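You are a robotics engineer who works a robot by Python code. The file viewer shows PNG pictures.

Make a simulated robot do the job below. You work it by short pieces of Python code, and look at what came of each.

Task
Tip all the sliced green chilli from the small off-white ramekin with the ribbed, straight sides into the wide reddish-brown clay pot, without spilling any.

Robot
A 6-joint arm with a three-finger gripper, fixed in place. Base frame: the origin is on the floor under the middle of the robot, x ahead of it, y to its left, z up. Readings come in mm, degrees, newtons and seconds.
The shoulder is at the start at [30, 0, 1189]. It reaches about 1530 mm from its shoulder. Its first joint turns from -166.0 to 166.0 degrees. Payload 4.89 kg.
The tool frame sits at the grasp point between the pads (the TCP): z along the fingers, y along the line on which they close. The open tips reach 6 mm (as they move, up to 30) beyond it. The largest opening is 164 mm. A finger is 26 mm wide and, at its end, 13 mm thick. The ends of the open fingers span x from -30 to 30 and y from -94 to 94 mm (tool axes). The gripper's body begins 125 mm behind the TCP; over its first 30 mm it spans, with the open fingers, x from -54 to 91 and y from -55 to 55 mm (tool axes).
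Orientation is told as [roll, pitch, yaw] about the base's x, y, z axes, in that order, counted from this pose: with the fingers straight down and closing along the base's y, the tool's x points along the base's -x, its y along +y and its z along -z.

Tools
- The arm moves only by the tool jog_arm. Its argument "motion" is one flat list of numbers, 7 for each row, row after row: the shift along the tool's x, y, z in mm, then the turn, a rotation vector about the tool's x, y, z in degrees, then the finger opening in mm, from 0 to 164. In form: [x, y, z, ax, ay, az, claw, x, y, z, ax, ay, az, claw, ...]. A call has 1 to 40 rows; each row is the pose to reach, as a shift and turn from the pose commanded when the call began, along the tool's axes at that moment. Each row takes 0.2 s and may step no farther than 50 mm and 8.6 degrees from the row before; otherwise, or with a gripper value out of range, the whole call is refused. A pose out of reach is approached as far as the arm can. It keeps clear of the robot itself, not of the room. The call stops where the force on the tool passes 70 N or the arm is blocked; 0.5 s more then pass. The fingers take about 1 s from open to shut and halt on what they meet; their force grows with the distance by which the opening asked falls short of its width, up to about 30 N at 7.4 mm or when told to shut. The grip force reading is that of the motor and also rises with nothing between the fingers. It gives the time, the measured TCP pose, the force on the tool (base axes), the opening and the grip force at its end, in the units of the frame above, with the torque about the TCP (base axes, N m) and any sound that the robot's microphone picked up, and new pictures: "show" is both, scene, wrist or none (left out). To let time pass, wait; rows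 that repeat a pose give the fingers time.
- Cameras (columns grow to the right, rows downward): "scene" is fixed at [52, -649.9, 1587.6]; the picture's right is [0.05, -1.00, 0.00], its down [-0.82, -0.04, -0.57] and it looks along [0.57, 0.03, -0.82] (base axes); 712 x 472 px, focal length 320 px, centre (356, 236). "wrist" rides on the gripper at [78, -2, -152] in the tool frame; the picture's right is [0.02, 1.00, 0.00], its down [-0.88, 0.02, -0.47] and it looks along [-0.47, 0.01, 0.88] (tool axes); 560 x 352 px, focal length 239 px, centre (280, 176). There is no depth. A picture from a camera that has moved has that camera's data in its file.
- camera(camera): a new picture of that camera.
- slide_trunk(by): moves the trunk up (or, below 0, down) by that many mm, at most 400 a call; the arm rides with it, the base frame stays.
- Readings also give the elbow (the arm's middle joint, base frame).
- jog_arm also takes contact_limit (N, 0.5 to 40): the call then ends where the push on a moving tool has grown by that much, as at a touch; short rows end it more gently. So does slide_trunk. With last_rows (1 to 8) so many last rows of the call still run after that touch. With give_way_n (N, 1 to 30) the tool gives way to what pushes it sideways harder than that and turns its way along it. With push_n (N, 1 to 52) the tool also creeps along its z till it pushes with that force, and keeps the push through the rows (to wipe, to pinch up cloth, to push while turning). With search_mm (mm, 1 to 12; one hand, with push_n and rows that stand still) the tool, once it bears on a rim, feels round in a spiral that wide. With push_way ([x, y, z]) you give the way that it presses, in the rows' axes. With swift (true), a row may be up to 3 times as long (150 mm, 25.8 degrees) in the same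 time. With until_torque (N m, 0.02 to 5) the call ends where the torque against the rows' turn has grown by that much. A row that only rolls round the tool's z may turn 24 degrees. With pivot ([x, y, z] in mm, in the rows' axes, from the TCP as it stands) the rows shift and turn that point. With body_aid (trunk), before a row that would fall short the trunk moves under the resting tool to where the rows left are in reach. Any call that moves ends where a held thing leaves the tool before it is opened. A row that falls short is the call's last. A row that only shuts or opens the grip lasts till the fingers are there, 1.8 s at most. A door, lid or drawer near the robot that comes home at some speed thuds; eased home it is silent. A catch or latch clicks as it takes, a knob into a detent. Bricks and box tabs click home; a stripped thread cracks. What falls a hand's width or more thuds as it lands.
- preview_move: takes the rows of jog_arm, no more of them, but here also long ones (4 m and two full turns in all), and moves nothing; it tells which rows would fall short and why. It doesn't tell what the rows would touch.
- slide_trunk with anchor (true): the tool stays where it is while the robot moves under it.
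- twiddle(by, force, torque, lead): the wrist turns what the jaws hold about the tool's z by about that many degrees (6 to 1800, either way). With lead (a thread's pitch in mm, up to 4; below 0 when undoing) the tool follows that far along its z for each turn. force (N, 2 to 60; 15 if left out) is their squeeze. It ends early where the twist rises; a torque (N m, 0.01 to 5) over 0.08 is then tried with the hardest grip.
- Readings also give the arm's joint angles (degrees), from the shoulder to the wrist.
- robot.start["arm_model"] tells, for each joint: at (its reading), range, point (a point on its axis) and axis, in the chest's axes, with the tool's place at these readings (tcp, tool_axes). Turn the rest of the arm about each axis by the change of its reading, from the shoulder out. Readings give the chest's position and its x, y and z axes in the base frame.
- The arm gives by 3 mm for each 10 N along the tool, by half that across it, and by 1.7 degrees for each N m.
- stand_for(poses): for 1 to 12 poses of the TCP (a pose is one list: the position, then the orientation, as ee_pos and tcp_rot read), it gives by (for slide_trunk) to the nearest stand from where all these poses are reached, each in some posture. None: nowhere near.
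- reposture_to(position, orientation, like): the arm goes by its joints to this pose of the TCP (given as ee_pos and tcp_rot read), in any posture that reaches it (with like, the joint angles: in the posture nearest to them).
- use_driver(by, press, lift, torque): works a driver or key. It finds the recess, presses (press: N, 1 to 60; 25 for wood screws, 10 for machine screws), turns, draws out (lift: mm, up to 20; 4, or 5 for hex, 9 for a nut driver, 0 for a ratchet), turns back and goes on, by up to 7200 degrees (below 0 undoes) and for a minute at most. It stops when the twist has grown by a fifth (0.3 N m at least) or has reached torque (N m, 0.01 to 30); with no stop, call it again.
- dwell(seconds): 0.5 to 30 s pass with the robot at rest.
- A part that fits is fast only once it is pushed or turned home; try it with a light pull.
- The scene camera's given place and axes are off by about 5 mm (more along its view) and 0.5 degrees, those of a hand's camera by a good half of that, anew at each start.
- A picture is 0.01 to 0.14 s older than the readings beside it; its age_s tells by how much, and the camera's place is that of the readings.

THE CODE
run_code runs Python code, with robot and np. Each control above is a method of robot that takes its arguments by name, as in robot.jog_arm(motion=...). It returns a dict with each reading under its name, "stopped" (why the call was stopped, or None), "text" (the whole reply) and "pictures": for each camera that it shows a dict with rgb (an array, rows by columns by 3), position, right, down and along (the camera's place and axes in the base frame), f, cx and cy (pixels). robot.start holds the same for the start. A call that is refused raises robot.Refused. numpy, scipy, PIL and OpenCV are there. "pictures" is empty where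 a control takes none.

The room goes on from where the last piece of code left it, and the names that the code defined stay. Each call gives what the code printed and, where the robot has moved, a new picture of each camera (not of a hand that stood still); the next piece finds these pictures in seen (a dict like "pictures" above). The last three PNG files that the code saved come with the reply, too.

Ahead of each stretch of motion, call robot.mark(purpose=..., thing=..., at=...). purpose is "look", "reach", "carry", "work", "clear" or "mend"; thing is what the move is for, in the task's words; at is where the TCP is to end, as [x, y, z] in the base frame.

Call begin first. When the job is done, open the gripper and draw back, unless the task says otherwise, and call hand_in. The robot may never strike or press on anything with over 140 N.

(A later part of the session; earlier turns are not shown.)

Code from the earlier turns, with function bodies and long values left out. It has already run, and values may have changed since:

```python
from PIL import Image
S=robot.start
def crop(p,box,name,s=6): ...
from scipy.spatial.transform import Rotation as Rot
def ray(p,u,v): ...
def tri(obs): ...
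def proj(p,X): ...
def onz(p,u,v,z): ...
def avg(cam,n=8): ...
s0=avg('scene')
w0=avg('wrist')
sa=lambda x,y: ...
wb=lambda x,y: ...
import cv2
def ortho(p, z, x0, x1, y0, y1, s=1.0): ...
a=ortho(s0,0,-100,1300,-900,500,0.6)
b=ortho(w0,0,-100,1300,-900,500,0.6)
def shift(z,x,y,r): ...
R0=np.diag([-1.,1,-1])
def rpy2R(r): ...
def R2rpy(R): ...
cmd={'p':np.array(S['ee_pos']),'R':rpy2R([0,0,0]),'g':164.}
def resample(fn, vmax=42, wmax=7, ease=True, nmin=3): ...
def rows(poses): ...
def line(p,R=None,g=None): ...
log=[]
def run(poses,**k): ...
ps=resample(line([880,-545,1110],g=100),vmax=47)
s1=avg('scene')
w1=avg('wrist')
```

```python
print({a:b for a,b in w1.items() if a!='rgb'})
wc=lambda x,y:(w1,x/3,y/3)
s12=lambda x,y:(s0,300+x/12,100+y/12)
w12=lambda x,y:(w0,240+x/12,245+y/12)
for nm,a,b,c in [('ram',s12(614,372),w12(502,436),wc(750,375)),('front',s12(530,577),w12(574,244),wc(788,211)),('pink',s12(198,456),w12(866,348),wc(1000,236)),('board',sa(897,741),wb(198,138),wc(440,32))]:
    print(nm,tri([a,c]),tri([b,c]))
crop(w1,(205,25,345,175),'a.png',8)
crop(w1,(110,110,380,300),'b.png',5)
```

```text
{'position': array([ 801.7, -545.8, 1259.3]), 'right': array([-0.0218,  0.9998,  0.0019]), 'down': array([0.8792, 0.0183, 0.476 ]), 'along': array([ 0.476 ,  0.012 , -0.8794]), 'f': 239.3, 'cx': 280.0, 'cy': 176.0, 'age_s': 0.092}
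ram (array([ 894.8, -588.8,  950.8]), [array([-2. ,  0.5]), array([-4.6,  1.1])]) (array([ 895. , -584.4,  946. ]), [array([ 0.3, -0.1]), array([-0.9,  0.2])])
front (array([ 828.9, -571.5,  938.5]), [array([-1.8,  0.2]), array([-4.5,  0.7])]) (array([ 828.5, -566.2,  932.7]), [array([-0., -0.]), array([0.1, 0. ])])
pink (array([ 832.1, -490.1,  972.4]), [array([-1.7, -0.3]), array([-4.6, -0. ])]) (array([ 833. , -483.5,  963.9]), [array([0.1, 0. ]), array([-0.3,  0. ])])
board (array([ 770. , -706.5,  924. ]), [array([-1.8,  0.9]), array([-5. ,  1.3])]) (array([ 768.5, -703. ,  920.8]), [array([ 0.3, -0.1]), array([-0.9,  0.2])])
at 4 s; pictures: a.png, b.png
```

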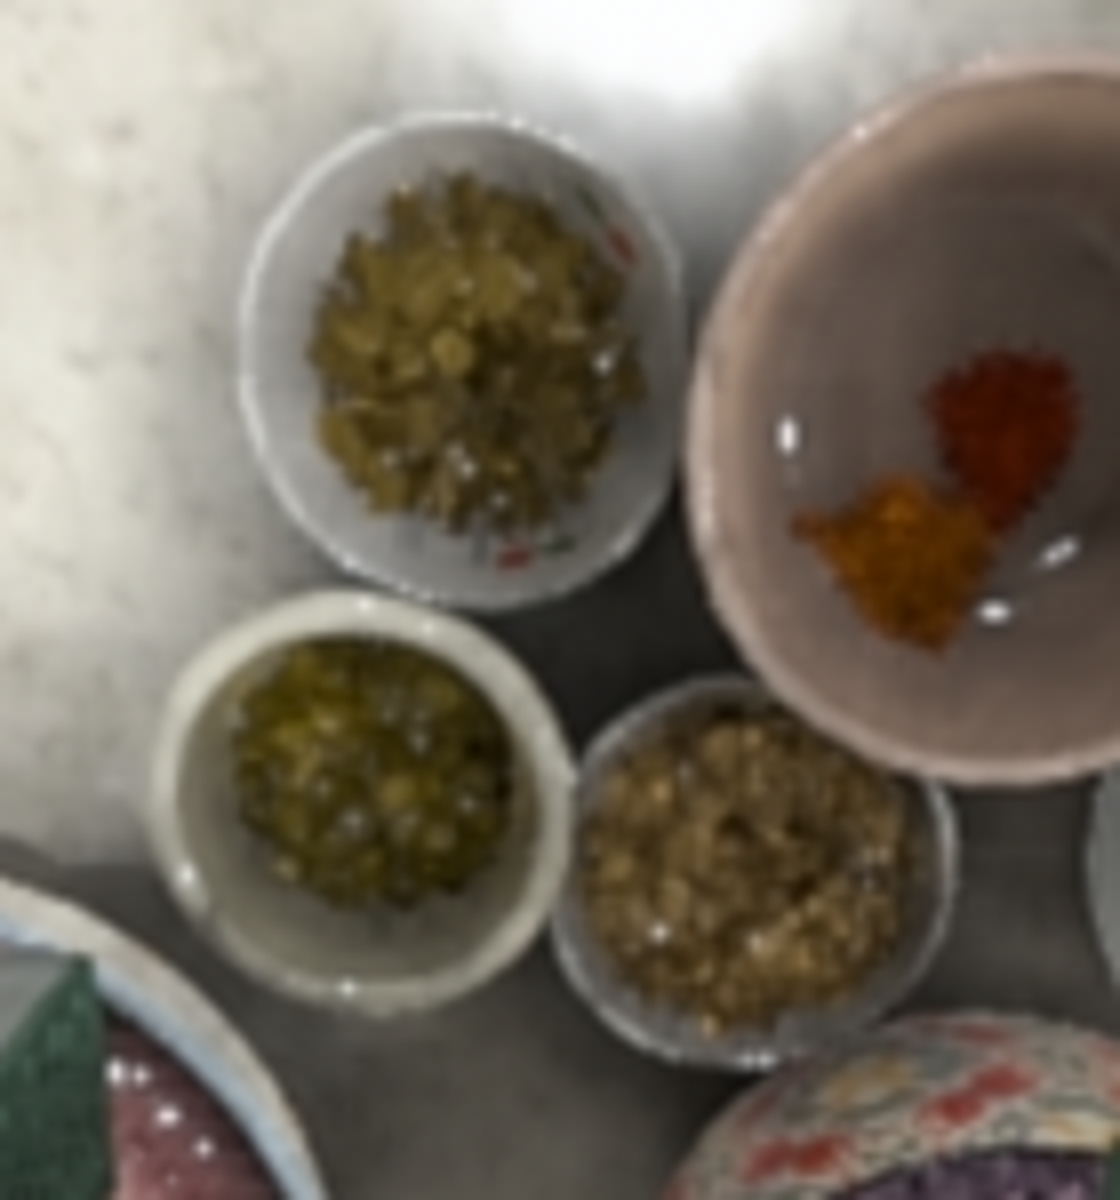

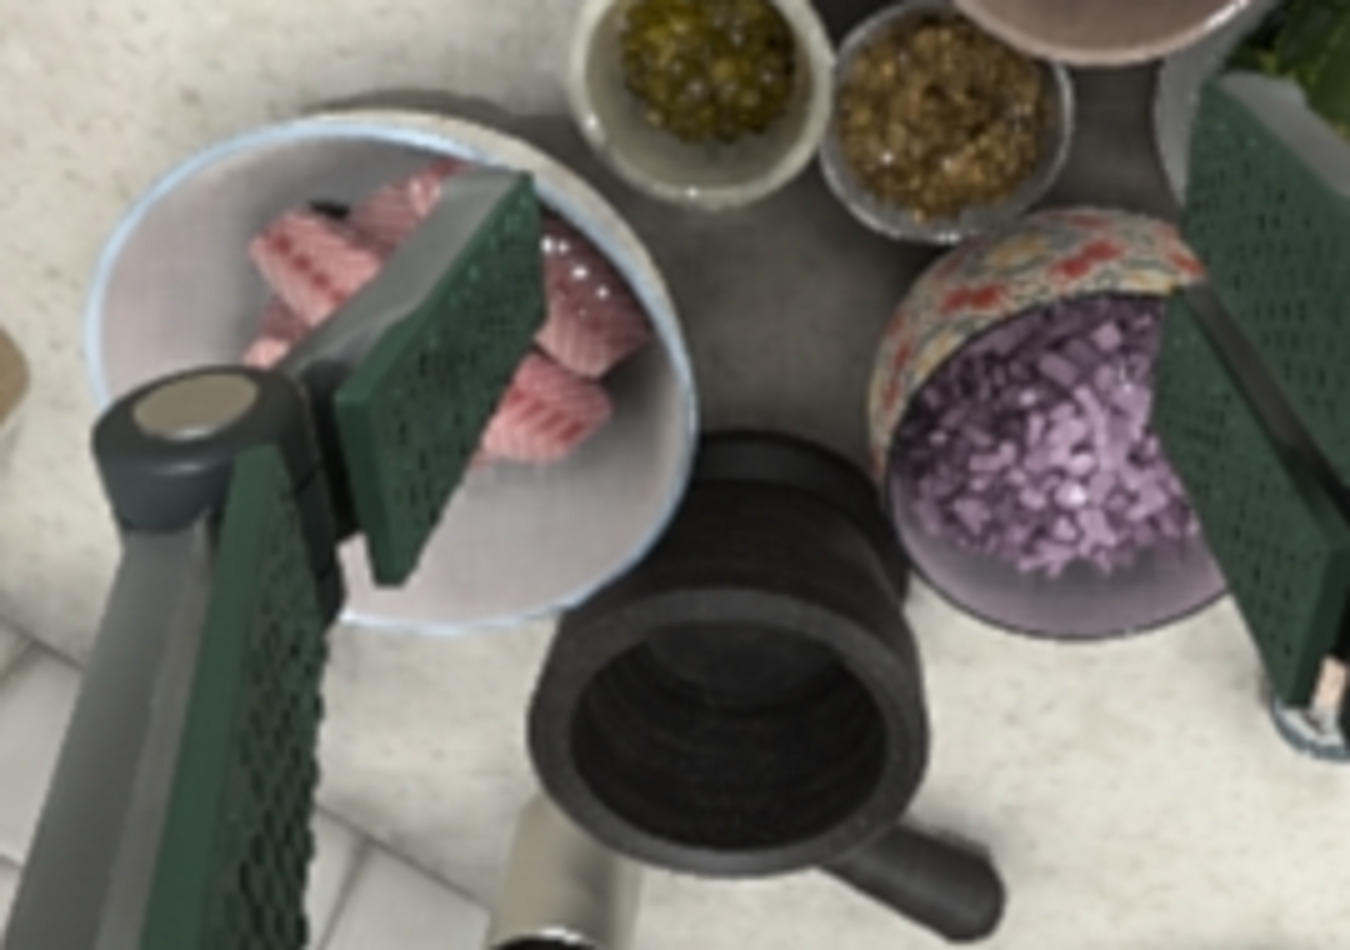

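```python
from scipy.optimize import least_squares
def pts(o,s,l): return np.array(l,float)/s+o
C={}
C['ram']=dict(x0=[895,-584,946,32],obs=[('w1',pts((205,25),8,[(162,800),(559,808),(361,611),(372,997)])),('s',pts((300,100),12,[(486,370),(740,372),(614,292),(614,446)])),('w0',pts((240,245),12,[(397,432),(610,436),(505,365),(502,508)]))])
C['front']=dict(x0=[828,-566,933,35],obs=[('w1',pts((205,25),8,[(245,360),(682,330),(460,120),(490,605),(310,190),(630,545),(310,530),(610,180)])),('s',pts((300,100),12,[(390,575),(668,578),(535,482),(528,668)])),('w0',pts((240,245),12,[(458,240),(690,248),(572,158),(578,332)]))])
C['ginger']=dict(x0=[915,-515,930,34],obs=[('w1',pts((205,25),8,[(557,890),(950,860),(720,682),(760,1060),(620,1005),(610,735),(920,940)])),('s',pts((300,100),12,[(375,287),(290,310),(455,305),(440,438),(478,412)])),('w0',pts((240,245),12,[(720,508),(622,440),(660,372),(800,480)]))])
C['white']=dict(x0=[975,-665,975,76],obs=[('w1',pts((110,110),5,[(93,330),(150,195),(320,128),(480,160),(620,270),(692,420),(650,545),(570,605),(440,628)])),('s',pts((260,60),7,[(652,318),(700,395),(820,428),(930,405),(995,355),(800,222),(700,250)])),('w0',pts((220,230),7,[(122,515),(170,455),(275,422),(380,450),(428,515),(380,590),(280,618),(170,592)]))])
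C['onion']=dict(x0=[995,-480,980,60],obs=[('w1',pts((110,110),5,[(885,480),(940,365),(1100,295),(960,600),(1080,637),(1200,605)])),('s',pts((260,60),7,[(280,290),(410,213),(542,285),(405,362)])),('w0',pts((220,230),7,[(528,545),(640,478),(757,547),(640,617)]))])
C['pink']=dict(x0=[833,-484,964,48],obs=[('w1',pts((0,0),3,[(877,245),(1128,205),(1020,99),(985,365),(925,135),(1090,315)])),('s',pts((300,100),12,[(8,465),(388,450),(210,335),(195,580)])),('w0',pts((240,245),12,[(703,345),(1035,345),(865,232),(865,465)]))])
C['mortar']=dict(x0=[1085,-580,1000,58],obs=[('w1',pts((110,110),5,[(530,730),(925,740),(730,590),(740,875)])),('s',pts((260,60),7,[(520,160),(765,150),(645,222)])),('w0',pts((220,230),7,[(335,680),(548,680),(440,615),(440,745)]))])
# point matches
PT=[]
fl=lambda p,x,y:proj(p,[1300-y/0.6,500-x/0.6,0])
for a,b in [((311,302),(1143-840,308)),((119,494),(950-840,500)),((502,495),(1336-840,502)),((693,688),(1528-840,694))]:
    PT.append(dict(z='floor',obs=[('s',fl(s0,*a)),('w0',fl(w0,*b))]))
PT.append(dict(z='counter',obs=[('s',np.array(sa(412,862)[1:])),('w0',np.array(wb(619,18)[1:]))]))
PT.append(dict(z=None,obs=[('s',np.array(sa(897,741)[1:])),('w0',np.array(wb(198,138)[1:])),('w1',np.array(wc(440,32)[1:]))]))
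for x,y,dx,dy in [(480,-730,-8,8),(660,-630,-11,6),(380,-890,-9,6),(220,-1200,-9,6)]:
    PT.append(dict(z=None,x0=[x,y,905],obs=[('s',proj(s0,[x,y,900])),('w0',proj(w0,[x+dx,y+dy,900]))]))
CAM={'s':s0,'w0':w0,'w1':w1}
def corr(p,c):
    M=np.stack([p['right'],p['down'],p['along']],1);q=dict(p)
    q['position']=p['position']+M@c[:3];M=M@Rot.from_rotvec(np.radians(c[3:6])).as_matrix()
    q['right'],q['down'],q['along']=M.T;return q
th=np.linspace(0,2*np.pi,181)
def circ(c): return np.stack([c[0]+c[3]*np.cos(th),c[1]+c[3]*np.sin(th),np.full_like(th,c[2])],1)
def cres(p,c,uv):
    out=[]
    for u,v in uv:
        f=lambda u,v:np.linalg.norm(onz(p,u,v,c[2])[:2]-c[:2])-c[3]
        e=f(u,v);out.append(e/np.hypot((f(u+.1,v)-e)/.1,(f(u,v+.1)-e)/.1))
    return out
EDGE=[('w1',pts((0,0),3,[(1332,0),(1462,245),(1556,425),(1630,568)])),('s',pts((0,0),2,[(228,44),(430,226),(600,380),(860,612)]))]
def solve():
    names=list(CAM);
    x0=np.r_[np.zeros(6+6*len(names)),905,np.concatenate([c['x0'] for c in C.values()]),np.concatenate([p.get('x0',onz(CAM[p['obs'][0][0]],*p['obs'][0][1],0 if p['z']=='floor' else 905)) for p in PT])]
    def unpack(x):
        cams={}
        for i,n in enumerate(names): cams[n]=corr(CAM[n],x[6+6*i:12+6*i]+(x[:6] if n!='s' else 0))
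        k=6+6*len(names);return cams,x[k],dict(zip(C,x[k+1:k+1+4*len(C)].reshape(-1,4))),x[k+1+4*len(C):].reshape(-1,3)
    def res(x):
        cams,zc,cs,X=unpack(x);r=list(x[:6]/[2,2,3,.25,.25,.25])
        for i,n in enumerate(names): r+=list(x[6+6*i:12+6*i]/([5,5,8,.5,.5,.5] if n=='s' else [.7,.7,.7,.15,.15,.15]))
        for n,c in C.items():
            for cn,uv in c['obs']: r+=list(np.array(cres(cams[cn],cs[n],uv))/0.4)
        for p,Xi in zip(PT,X):
            for cn,uv in p['obs']: r+=list((proj(cams[cn],Xi)-uv)/0.4)
            if p['z']=='floor': r.append(Xi[2])
            if p['z']=='counter': r.append(Xi[2]-zc)
        r.append((zc-905)/10)
        return np.array(r)
    o=least_squares(res,x0,loss='soft_l1');print('cost',o.cost,len(o.fun),o.x[:12].round(2))
    return o.x,unpack(o.x)
xs,(cams,zc,cs,X)=solve()
for n,c in cs.items():
    d=c[:2]-cs['ram'][:2];print(n,c.round(1),'dist',np.hypot(*d).round(1),'az',np.degrees(np.arctan2(d[1],d[0])).round(0))
print(zc,X.round(0))
for z in (895,905,915):
    print(z,[[round(float(onz(cams[n],*q,z)@[.7071,-.7071,0]),1) for q in uv] for n,uv in EDGE])
Image.fromarray(np.hstack([ortho(cams[k],905,650,1200,-900,-100,0.8) for k in ('w0','w1')])).save('a.png')
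crop(s1,(200,80,400,260),'b.png',6)
```

```text
cost 34.49649600072928 179 [-0.54  0.24  0.32 -0.06 -0.   -0.04 -4.37  1.85 -1.04 -0.16 -0.32 -0.06]
ram [ 897.7 -584.1  946.4   33. ] dist 0.0 az 0.0
front [ 831.5 -566.1  932.7   35.1] dist 68.6 az 165.0
ginger [ 911.1 -517.   933.1   34.5] dist 68.4 az 79.0
white [ 979.4 -665.5  982.7   79.7] dist 115.4 az -45.0
onion [1000.3 -472.2  980.2   59.2] dist 151.8 az 47.0
pink [ 835.9 -483.4  963.8   47.8] dist 118.1 az 122.0
mortar [1083.8 -576.4 1002.    59.2] dist 186.3 az 2.0
907.3390530071775 [[  788.    -5.    -0.]
 [  467.   316.    -0.]
 [  466.  -325.     0.]
 [  146.  -645.     0.]
 [  702.  -501.   907.]
 [  769.  -702.   922.]
 [  466.  -720.   914.]
 [  614.  -623.   946.]
 [  362.  -871.   929.]
 [  210. -1167.   929.]]
895 [[772.0, 770.3, 769.3, 768.6], [788.0, 796.5, 799.7, 806.2]]
905 [[777.0, 775.4, 774.4, 773.7], [783.7, 792.1, 795.3, 801.6]]
915 [[782.0, 780.4, 779.4, 778.7], [779.4, 787.7, 790.8, 797.1]]
at 4 s; pictures: a.png, b.png
```

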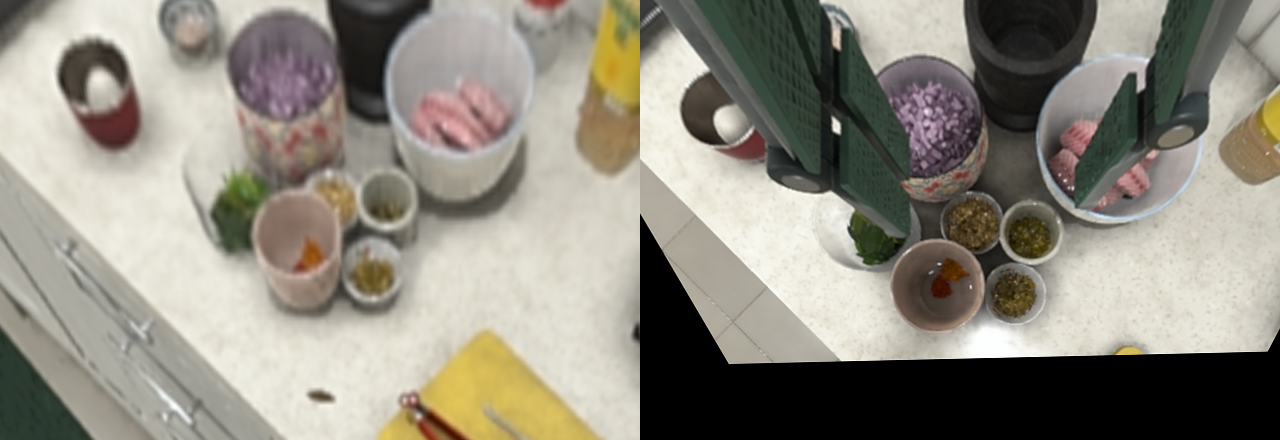

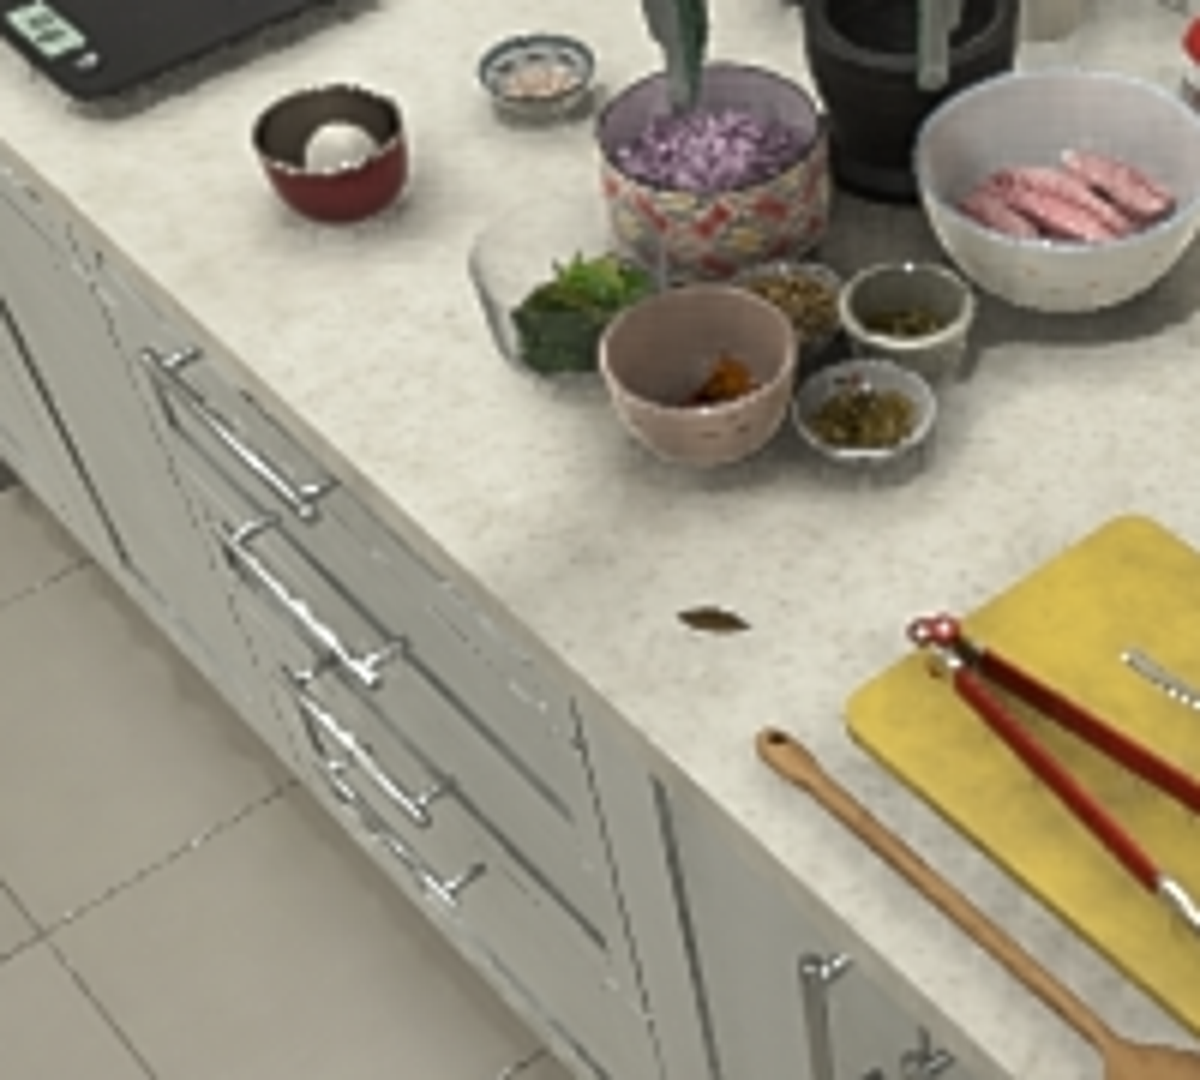

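```python
EDGE[1]=('s',pts((200,80),6,[(0,145),(500,600),(1030,1080)]))
for z in (895,905,915):
    print(z,[[round(float(onz(cams[n],*q,z)@[.7071,-.7071,0]),1) for q in uv] for n,uv in EDGE])
def toolpt(p,r,u,v,y):
    R=rpy2R(r['tcp_rot']);o,d=ray(p,u,v);o=R.T@(o-r['ee_pos']);d=R.T@d
    return (o+d*(y-o[1])/d[1]).round(1)
r1=log[0]
for q in [(648,435),(657,520),(550,572),(570,678)]: print('single',toolpt(w1,r1,q[0]/3,q[1]/3,-49.75))
for q in [(1055,378),(1037,470),(1030,508),(1022,580),(1172,500),(1105,750)]: print('double',toolpt(w1,r1,q[0]/3,q[1]/3,49.75))
def toolptx(p,r,u,v,x):
    R=rpy2R(r['tcp_rot']);o,d=ray(p,u,v);o=R.T@(o-r['ee_pos']);d=R.T@d
    return (o+d*(x-o[0])/d[0]).round(1)
for q in [(648,435),(608,432),(550,572),(530,565),(495,552),(445,573),(388,595),(500,560)]: print('single side',toolptx(w1,r1,q[0]/3,q[1]/3,13))
for q in [(1055,378),(1105,378),(1172,500),(1278,497),(1345,515)]: print('double side',toolptx(w1,r1,q[0]/3,q[1]/3,30))
crop(s1,(280,0,380,110),'a.png',10)
crop(s1,(460,180,680,360),'b.png',6)
crop(w0,(0,60,200,240),'c.png',6)
```

```text
895 [[772.0, 770.3, 769.3, 768.6], [781.6, 786.9, 791.4]]
905 [[777.0, 775.4, 774.4, 773.7], [777.4, 782.6, 787.1]]
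915 [[782.0, 780.4, 779.4, 778.7], [773.3, 778.4, 782.8]]
single [ 10.2 -49.8  22.4]
single [-14.1 -49.8  21.8]
single [ 11.8 -49.8 -46.9]
single [-11.  -49.8 -47.5]
double [29.7 49.8 14.1]
double [ 5.1 49.8 16.5]
double [-6.  49.8 17.1]
double [-26.2  49.8  13.8]
double [ 30.7  49.8 -53.3]
double [-21.1  49.8 -53. ]
single side [ 13.  -47.7  15.1]
single side [ 13.  -58.   16.6]
single side [ 13.  -48.8 -48.9]
single side [ 13.  -53.  -46.8]
single side [ 13.  -60.7 -42.7]
single side [ 13.  -65.9 -49.8]
single side [ 13.  -71.6 -56.6]
single side [ 13.  -58.7 -45.3]
double side [30.  49.4 13. ]
double side [30.  61.4 13.8]
double side [ 30.   50.5 -51.8]
double side [ 30.   67.8 -50. ]
double side [ 30.   74.7 -55.9]
at 4 s; pictures: a.png, b.png, c.png
```

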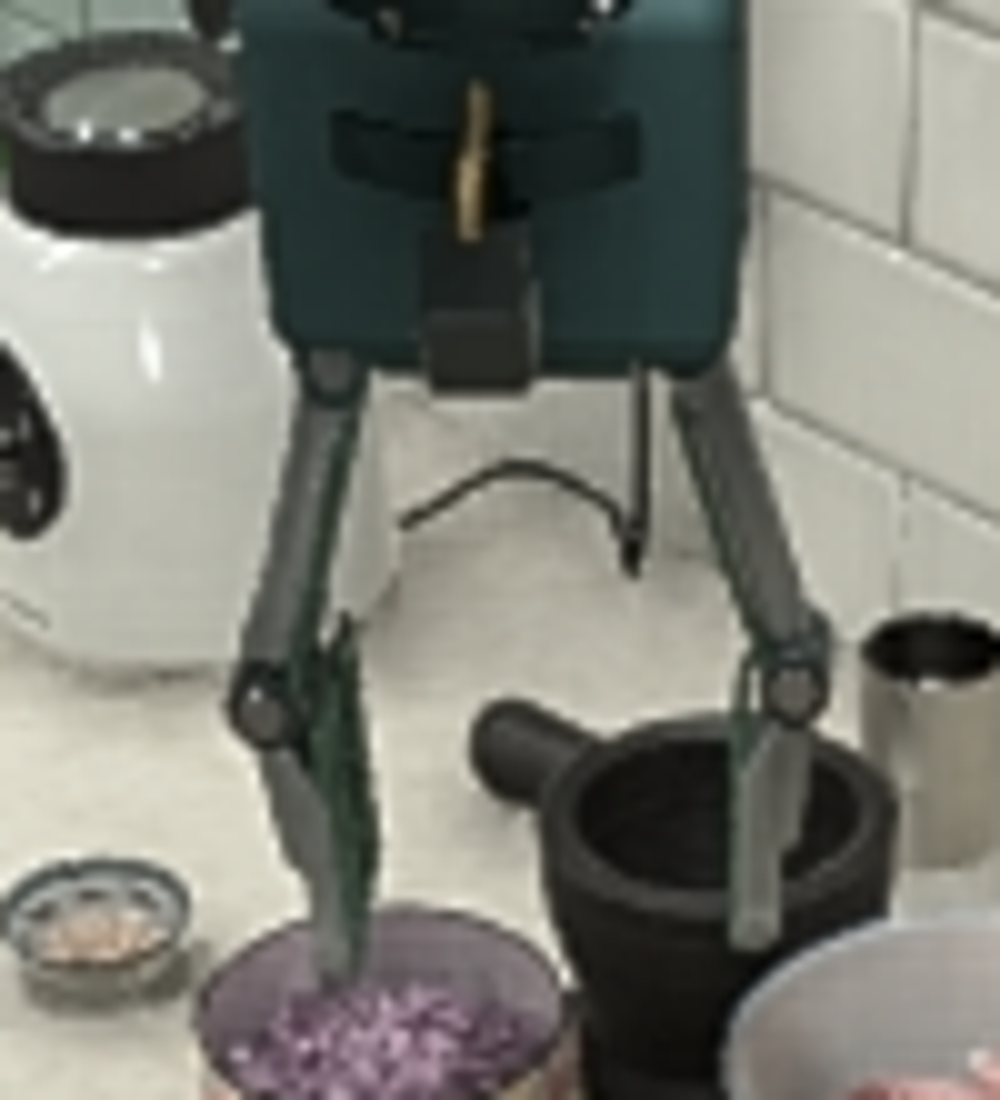

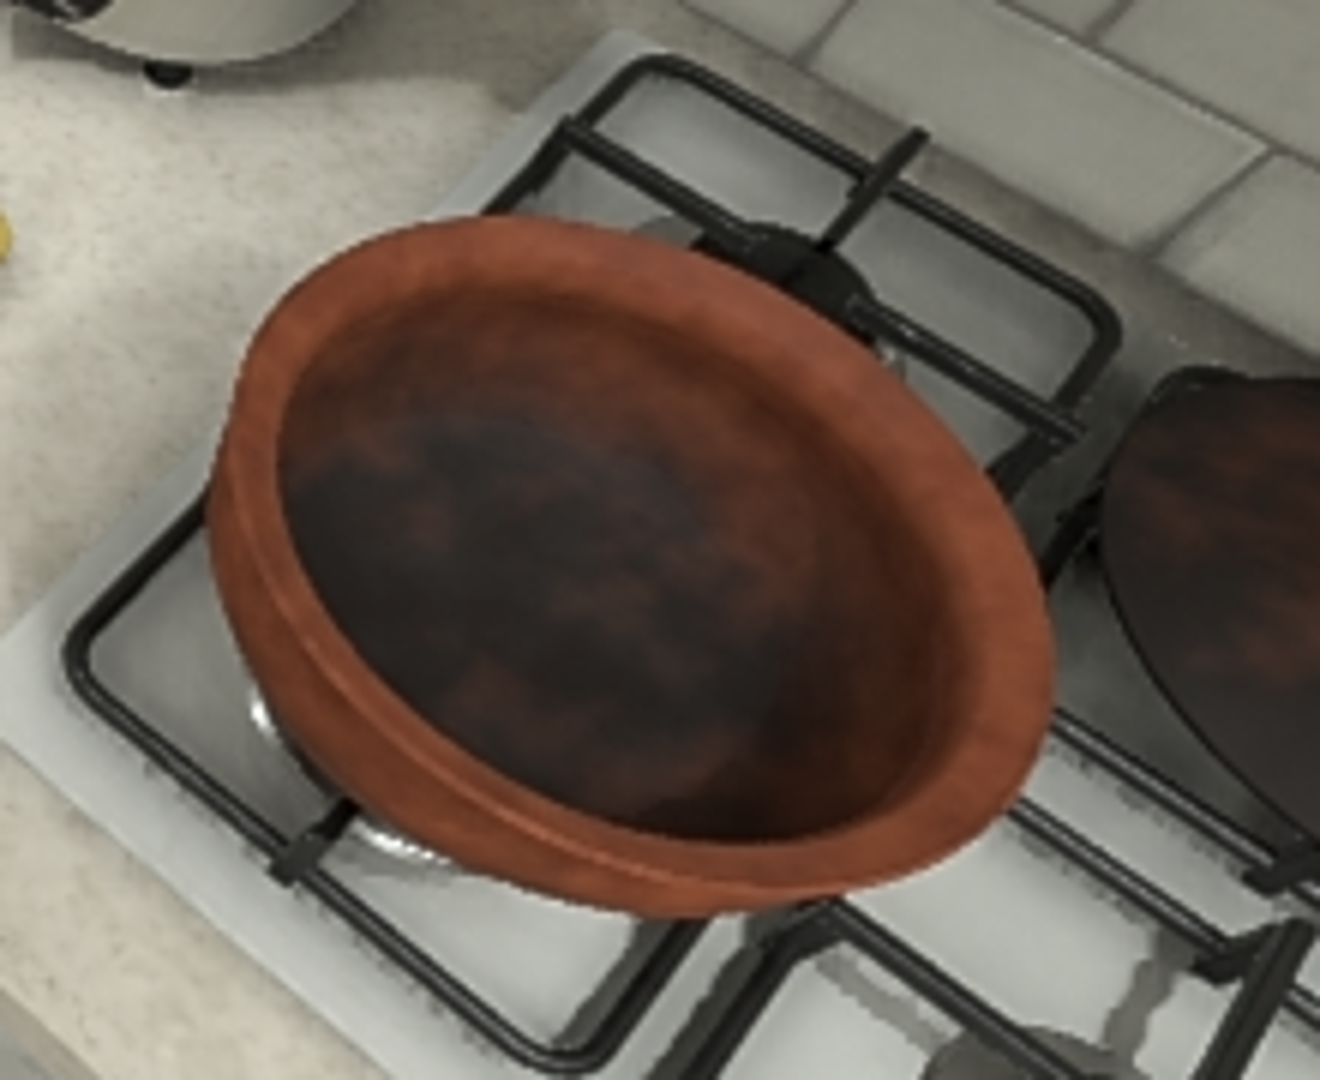

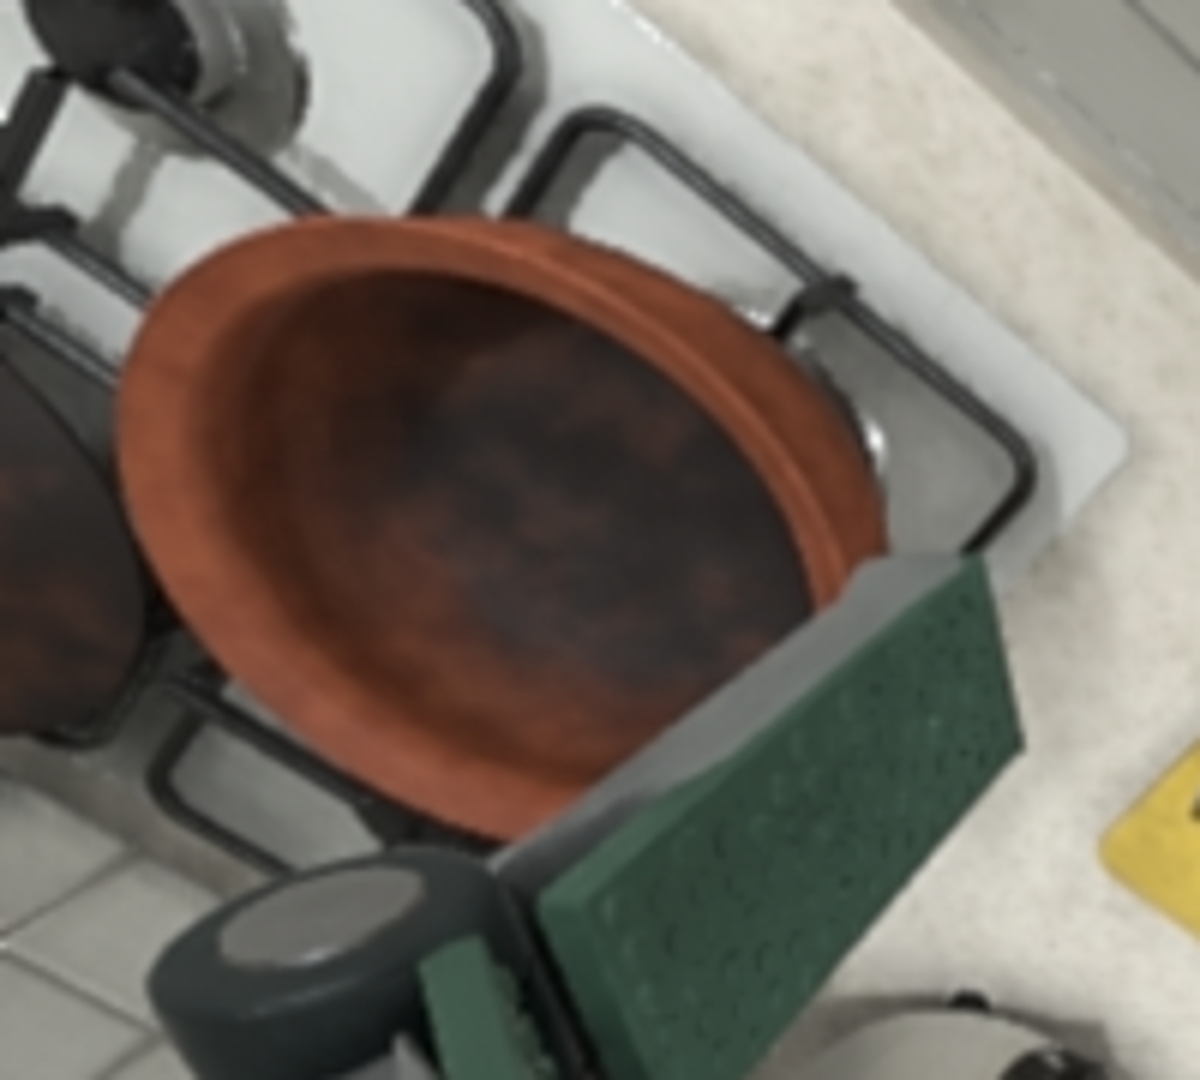

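```python
C['pot']=dict(x0=[380,-1030,1040,125],obs=[('s',pts((460,180),6,[(500,214),(350,255),(250,350),(232,490),(330,672),(500,810),(740,897),(950,860),(1055,680),(990,475),(860,335),(690,250)])),('w0',pts((0,60),6,[(118,440),(165,300),(350,214),(560,285),(720,390),(825,550),(190,630),(330,755),(490,835)]))])
xs,(cams,zc,cs,X)=solve();print({k:v.round(1) for k,v in cs.items()},zc)
# burner under the pot, from the grate's cross bars
for z in (940,950):
    print(z,[onz(cams['s'],*q,z).round(0) for q in pts((460,180),6,[(285,862),(920,132),(790,275)])],onz(cams['s'],649,375,z).round(0))
from scipy.spatial import cKDTree
def rev(c,prof):
    out=[]
    for r,z in prof:
        t=np.arange(0,2*np.pi,1.0/r);out.append(np.stack([c[0]+r*np.cos(t),c[1]+r*np.sin(t),np.full_like(t,z)],1))
    return np.vstack(out)
def obstacles():
    O={}
    for n in ('front','ginger'): c=cs[n];O[n]=rev(c,[(c[3]+1.2,c[2]),(c[3],c[2]+1.2)]+[(c[3]+1.2-0.4*h,c[2]-h) for h in (3,6,10,15)])
    c=cs['white'];O['white']=rev(c,[((c[3]+1.7)*np.sqrt(1-(h/88)**2),c[2]-h) for h in range(-2,72,2)])
    for n in('pink','onion'): c=cs[n];O[n]=rev(c,[(c[3]+1.5,c[2]+1.5),(c[3]+1.5,c[2]-10)])
    return {n:v[np.linalg.norm(v[:,:2]-cs['ram'][:2],axis=1)<125] for n,v in O.items()}
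O=obstacles()
TIP=20.
def graspR(theta,al):
    # single finger towards azimuth theta, body leaning towards theta+90
    return Rot.from_euler('z',theta+90,degrees=True).as_matrix()@R0@Rot.from_euler('y',al,degrees=True).as_matrix()
def boxes(g):
    h=g/2;B=[]
    for sx,sy in((13,-1),(30,1)):
        for t,z0,z1 in((13,TIP-28,TIP),(20,TIP-60,TIP-28),(27,TIP-110,TIP-60)):
            B.append(([-sx,min(sy*h,sy*(h+t)),z0],[sx,max(sy*h,sy*(h+t)),z1]))
    return np.array(B)
def clear(p,R,gs):
    out={}
    for n,P in O.items():
        Q=(P-p)@R;m=1e9
        for g in gs:
            for lo,hi in boxes(g):
                q=np.maximum(lo-Q,Q-hi);m=min(m,(np.linalg.norm(np.maximum(q,0),axis=1)+np.minimum(q.max(1),0)).min())
        out[n]=round(float(m),1)
    return out
def gpose(theta,al,x0,d):
    R=graspR(theta,al);c=cs['ram'][:3]-[0,0,1]
    return c-R@np.array([-x0,0,TIP-d]),R
print(graspR(45,30).round(2))
for al in (0,20,30,40,50):
  for x0 in (0,4,7,9):
    for d in (8,14):
        best=max(((min(clear(*gpose(t,al,x0,d),(70,82)).values()),t) for t in range(36,72,2)))
        print(al,x0,d,best,clear(*gpose(best[1],al,x0,d),(70,82)))
```

```text
cost 54.78618215973178 200 [-0.35  0.04  0.18 -0.06 -0.01 -0.05 -2.39  0.54  0.07 -0.21 -0.43 -0.1 ]
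{'ram': array([ 897.3, -583.9,  946.6,   32.9]), 'front': array([ 831.1, -566. ,  932.9,   35. ]), 'ginger': array([ 910.7, -516.9,  933.3,   34.5]), 'white': array([ 979. , -665.3,  982.9,   79.6]), 'onion': array([ 999.8, -472.1,  980.4,   59.2]), 'pink': array([ 835.6, -483.4,  964.1,   47.7]), 'mortar': array([1083.1, -576.1, 1002.3,   59.1]), 'pot': array([  368. , -1021.9,  1057.8,   120.3])} 907.2673663960328
940 [array([ 295., -944.,  940.]), array([  641., -1294.,   940.]), array([  559., -1208.,   940.])] [  208. -1188.   940.]
950 [array([ 291., -940.,  950.]), array([  632., -1284.,   950.]), array([  551., -1200.,   950.])] [  206. -1180.   950.]
[[ 0.61 -0.71  0.35]
 [-0.61 -0.71 -0.35]
 [ 0.5   0.   -0.87]]
0 0 8 (3.1, 54) {'front': 3.5, 'ginger': 3.1, 'white': 4.4, 'pink': 46.9, 'onion': 27.2}
0 0 14 (-2.6, 36) {'front': -2.6, 'ginger': -1.7, 'white': 18.0, 'pink': 48.9, 'onion': 23.9}
0 4 8 (3.4, 36) {'front': 3.4, 'ginger': 4.2, 'white': 14.7, 'pink': 52.5, 'onion': 27.6}
0 4 14 (-2.6, 42) {'front': -2.6, 'ginger': -2.4, 'white': 9.7, 'pink': 57.0, 'onion': 24.5}
0 7 8 (3.4, 40) {'front': 3.4, 'ginger': 3.8, 'white': 8.8, 'pink': 58.1, 'onion': 27.8}
0 7 14 (-1.4, 42) {'front': -1.4, 'ginger': -0.8, 'white': 7.1, 'pink': 59.6, 'onion': 24.8}
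0 9 8 (3.8, 42) {'front': 3.8, 'ginger': 3.9, 'white': 5.3, 'pink': 61.3, 'onion': 27.9}
0 9 14 (0.4, 42) {'front': 0.4, 'ginger': 1.2, 'white': 5.3, 'pink': 61.3, 'onion': 25.0}
20 0 8 (1.5, 66) {'front': 10.5, 'ginger': 1.5, 'white': 1.9, 'pink': 25.6, 'onion': 32.6}
20 0 14 (-1.7, 70) {'front': 13.5, 'ginger': -1.7, 'white': -1.1, 'pink': 21.8, 'onion': 34.1}
20 4 8 (0.8, 60) {'front': 9.9, 'ginger': 0.8, 'white': 1.6, 'pink': 35.4, 'onion': 29.6}
20 4 14 (-1.5, 44) {'front': -0.4, 'ginger': -1.5, 'white': 12.7, 'pink': 46.7, 'onion': 24.0}
20 7 8 (2.2, 44) {'front': 2.6, 'ginger': 2.2, 'white': 10.0, 'pink': 49.6, 'onion': 26.2}
20 7 14 (1.4, 42) {'front': 1.4, 'ginger': 3.0, 'white': 11.6, 'pink': 50.0, 'onion': 23.2}
20 9 8 (4.1, 44) {'front': 4.6, 'ginger': 4.1, 'white': 8.2, 'pink': 51.6, 'onion': 26.2}
20 9 14 (3.4, 42) {'front': 3.4, 'ginger': 5.0, 'white': 9.8, 'pink': 51.7, 'onion': 23.2}
30 0 8 (0.6, 66) {'front': 9.9, 'ginger': 0.6, 'white': 1.2, 'pink': 18.9, 'onion': 34.6}
30 0 14 (-2.0, 68) {'front': 11.3, 'ginger': -2.0, 'white': -1.2, 'pink': 17.2, 'onion': 34.6}
30 4 8 (0.0, 62) {'front': 10.7, 'ginger': 0.0, 'white': -0.0, 'pink': 26.5, 'onion': 31.5}
30 4 14 (-0.1, 44) {'front': -0.1, 'ginger': -0.0, 'white': 11.0, 'pink': 38.7, 'onion': 24.0}
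30 7 8 (2.9, 44) {'front': 2.9, 'ginger': 3.1, 'white': 9.5, 'pink': 41.6, 'onion': 25.9}
30 7 14 (2.9, 44) {'front': 2.9, 'ginger': 3.0, 'white': 8.3, 'pink': 41.6, 'onion': 24.0}
30 9 8 (4.9, 44) {'front': 4.9, 'ginger': 5.1, 'white': 7.8, 'pink': 43.6, 'onion': 25.9}
30 9 14 (4.9, 44) {'front': 4.9, 'ginger': 5.0, 'white': 6.5, 'pink': 43.6, 'onion': 24.0}
40 0 8 (0.1, 66) {'front': 8.2, 'ginger': 0.1, 'white': 1.4, 'pink': 11.2, 'onion': 36.7}
40 0 14 (-2.3, 68) {'front': 9.5, 'ginger': -2.3, 'white': -1.7, 'pink': 9.3, 'onion': 36.2}
40 4 8 (0.2, 46) {'front': 0.4, 'ginger': 0.2, 'white': 11.4, 'pink': 28.2, 'onion': 27.6}
40 4 14 (-0.0, 46) {'front': 0.4, 'ginger': -0.0, 'white': 8.9, 'pink': 28.2, 'onion': 25.5}
40 7 8 (3.0, 46) {'front': 3.4, 'ginger': 3.0, 'white': 8.9, 'pink': 31.1, 'onion': 27.6}
40 7 14 (3.0, 46) {'front': 3.4, 'ginger': 3.0, 'white': 6.4, 'pink': 31.1, 'onion': 25.5}
40 9 8 (5.0, 46) {'front': 5.4, 'ginger': 5.0, 'white': 7.3, 'pink': 33.1, 'onion': 27.6}
40 9 14 (4.7, 46) {'front': 5.4, 'ginger': 4.9, 'white': 4.7, 'pink': 33.1, 'onion': 25.5}
50 0 8 (0.1, 70) {'front': 8.0, 'ginger': 0.1, 'white': 0.4, 'pink': 0.6, 'onion': 41.1}
50 0 14 (-2.3, 70) {'front': 8.0, 'ginger': -2.0, 'white': -2.3, 'pink': -0.2, 'onion': 39.4}
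50 4 8 (-0.2, 48) {'front': -0.2, 'ginger': 0.0, 'white': 11.9, 'pink': 16.8, 'onion': 30.0}
50 4 14 (-0.2, 48) {'front': -0.2, 'ginger': 0.0, 'white': 8.3, 'pink': 16.8, 'onion': 27.6}
50 7 8 (2.8, 48) {'front': 2.8, 'ginger': 2.9, 'white': 9.8, 'pink': 19.8, 'onion': 30.0}
50 7 14 (2.8, 48) {'front': 2.8, 'ginger': 2.9, 'white': 6.2, 'pink': 19.8, 'onion': 27.6}
50 9 8 (4.7, 48) {'front': 4.7, 'ginger': 4.9, 'white': 8.4, 'pink': 21.8, 'onion': 30.0}
50 9 14 (4.6, 48) {'front': 4.7, 'ginger': 4.9, 'white': 4.6, 'pink': 21.8, 'onion': 27.6}
at 4 s; pictures: none, as the robot has not moved
```

```python
TH,AL,X0,D=45.5,38,8,14
pg,Rg=gpose(TH,AL,X0,D);print(pg,R2rpy(Rg),clear(pg,Rg,(70,82)))
fr=np.array([np.cos(np.radians(TH+90)),np.sin(np.radians(TH+90)),0])
back=fr*np.sin(np.radians(20))+np.array([0,0,np.cos(np.radians(20))])
ppre=pg+48*back
def Rz(a): return Rot.from_euler('z',a,degrees=True).as_matrix()
pa=cmd['p'].copy()
def f(s):
    R=Rot.from_rotvec(Rg[:,1]*np.radians(AL*s)).as_matrix()@Rz((TH+90)*s)@R0
    return pa+(ppre-pa)*s**1.5,R,100+(82-100)*min(1,s*1.5)
ps=resample(f,wmax=8)
print(len(ps),np.abs(ps[-1][1]-Rg).max(),[min(clear(p,R,(g,)).values()) for p,R,g in ps])
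print([min(clear(pg+k*back,Rg,(82,)).values()) for k in range(48,-1,-6)])
print(robot.preview_move(motion=rows(ps+[(pg,Rg,82)]))['text'])
def ik(p,R):
    w=p-297*R[:,2];az=np.arctan2(w[1],w[0]-30);M=Rz(-np.degrees(az))@R
    z=M[:,2];j5=np.arccos(z[0]);j4=np.arctan2(z[1],-z[2])
    B=Rot.from_euler('x',j4).as_matrix()@Rot.from_euler('y',j5-np.pi/2).as_matrix()@R0;N=B.T@M
    return np.r_[np.degrees([-az,j4,j5,np.arctan2(N[1,0],N[0,0])]),w].round(0)
print(ik(cmd['p'],cmd['R']),ik(pg,Rg),ik(ppre,Rg))
pot=cs['pot']
for lipaz in (230,200,180,160,135):
    for tilt in (0,30,90,135):
        R=graspR(lipaz+90,AL-tilt);print(lipaz,tilt,ik(np.array([pot[0],pot[1],1130]),R))
```

```text
[ 899.19093844 -585.76266674  955.20970755] [1.27222187e-14 3.80000000e+01 1.35500000e+02] {'front': 4.4, 'ginger': 4.0, 'white': 5.9, 'pink': 34.4, 'onion': 25.1}
21 1.1102230246251565e-16 [107.5, 107.3, 106.7, 105.6, 104.0, 101.1, 94.1, 87.7, 80.6, 72.4, 63.2, 53.7, 45.4, 39.7, 38.1, 40.0, 41.9, 36.5, 31.9, 27.9, 27.2]
[27.2, 22.2, 17.8, 14.6, 12.7, 10.4, 8.6, 5.9, 4.0]
every row is in reach
[  33.    0.   90.  -33.  880. -545. 1407.] [  32.  -10.   53. -164.  769. -458. 1189.] [  32.  -10.   53. -164.  757. -446. 1234.]
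230 0 [  63.  -36.   76. -108.  485. -882. 1364.]
230 30 [  70.   -7.   86. -120.  395. -990. 1424.]
230 90 [   81.    44.   121.  -118.   218. -1201.  1313.]
230 135 [   83.   100.   133.   -83.   178. -1248.  1094.]
200 0 [  62.  -38.   95.  -84.  540. -959. 1364.]
200 30 [   69.    -8.    90.   -90.   407. -1008.  1424.]
200 90 [   84.    51.   101.   -99.   148. -1102.  1313.]
200 135 [   87.    97.   107.   -88.    91. -1123.  1094.]
180 0 [   63.   -35.   106.   -68.   551. -1022.  1364.]
180 30 [   70.    -8.    93.   -70.   409. -1022.  1424.]
180 90 [   84.    52.    85.   -86.   134. -1022.  1313.]
180 135 [   88.    97.    88.   -90.    73. -1022.  1094.]
160 0 [   65.   -29.   116.   -52.   540. -1084.  1364.]
160 30 [   70.    -6.    95.   -50.   407. -1036.  1424.]
160 90 [  83.   49.   69.  -72.  148. -942. 1313.]
160 135 [  86.   98.   66.  -93.   91. -921. 1094.]
135 0 [   68.   -17.   125.   -28.   497. -1151.  1364.]
135 30 [   71.    -3.    97.   -26.   397. -1051.  1424.]
135 90 [  79.   35.   49.  -47.  202. -856. 1313.]
135 135 [  81.  102.   37. -100.  160. -813. 1094.]
at 4 s; pictures: scene, wrist
```

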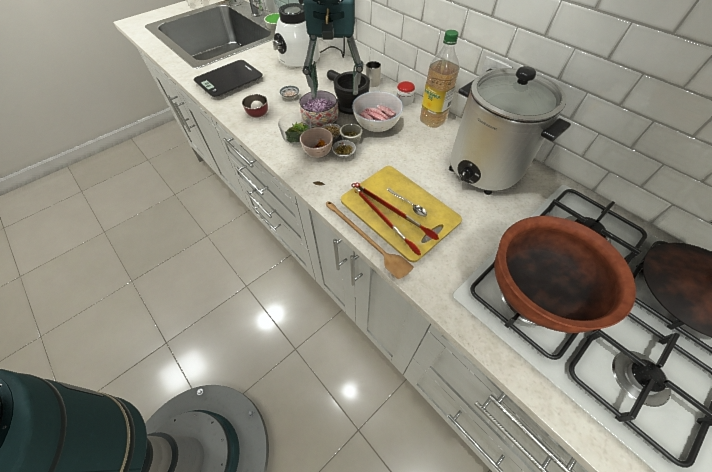

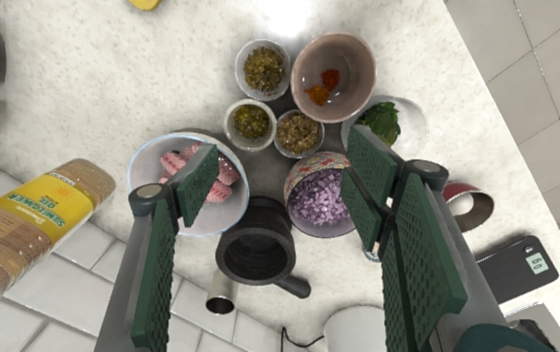

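```python
robot.mark(purpose='reach',thing='small off-white ramekin with sliced green chilli',at=[float(x) for x in pg.round()])
r2=run(ps)
s2=avg('scene');w2=avg('wrist')
from PIL import ImageDraw
def overlay(p,box,name,s,curves):
    im=Image.fromarray(p['rgb']).crop(box); im=im.resize((im.width*s,im.height*s),Image.BICUBIC);d=ImageDraw.Draw(im)
    for P in curves:
        for u,v in (proj(p,P)-box[:2])*s: d.ellipse([u-1.2,v-1.2,u+1.2,v+1.2],fill=(255,0,255))
    im.save(name)
overlay(corr(w2,xs[:6]),(140,30,420,280),'a.png',5,[circ(cs[n])[::3] for n in cs if n!='pot'])
crop(s2,(270,40,420,180),'b.png',8)
```

```text
time_s: 8.7
ee_pos: [888.0, -574.7, 998.3]
tcp_rot: [0.0, 38.0, 135.6]
wrist_force: [0.6, -0.5, 0.2]
wrist_torque: [0.05, 0.01, 0.04]
opening: 82.7
grip_force: 0.1
joint angles: [31.6, 40.6, 0.0, 137.8, -9.7, 53.2, -164.0]
elbow: [357.3, -202.5, 1640.2]
joints allow a turn about the tool's z of: [330.0, 0.0]
trunk travel left (down, up): [-236.0, 154.0]
chest position: [0.2, -0.3, 1188.4]
chest axes: [[1.0, 0.0, 0.0001], [0.0, 1.0, 0.0002], [-0.0001, -0.0002, 1.0]]
cmd [ 887.5 -574.3 1000.3] [  0.   38.  135.5]
at 9 s; pictures: scene, wrist, a.png, b.png
```

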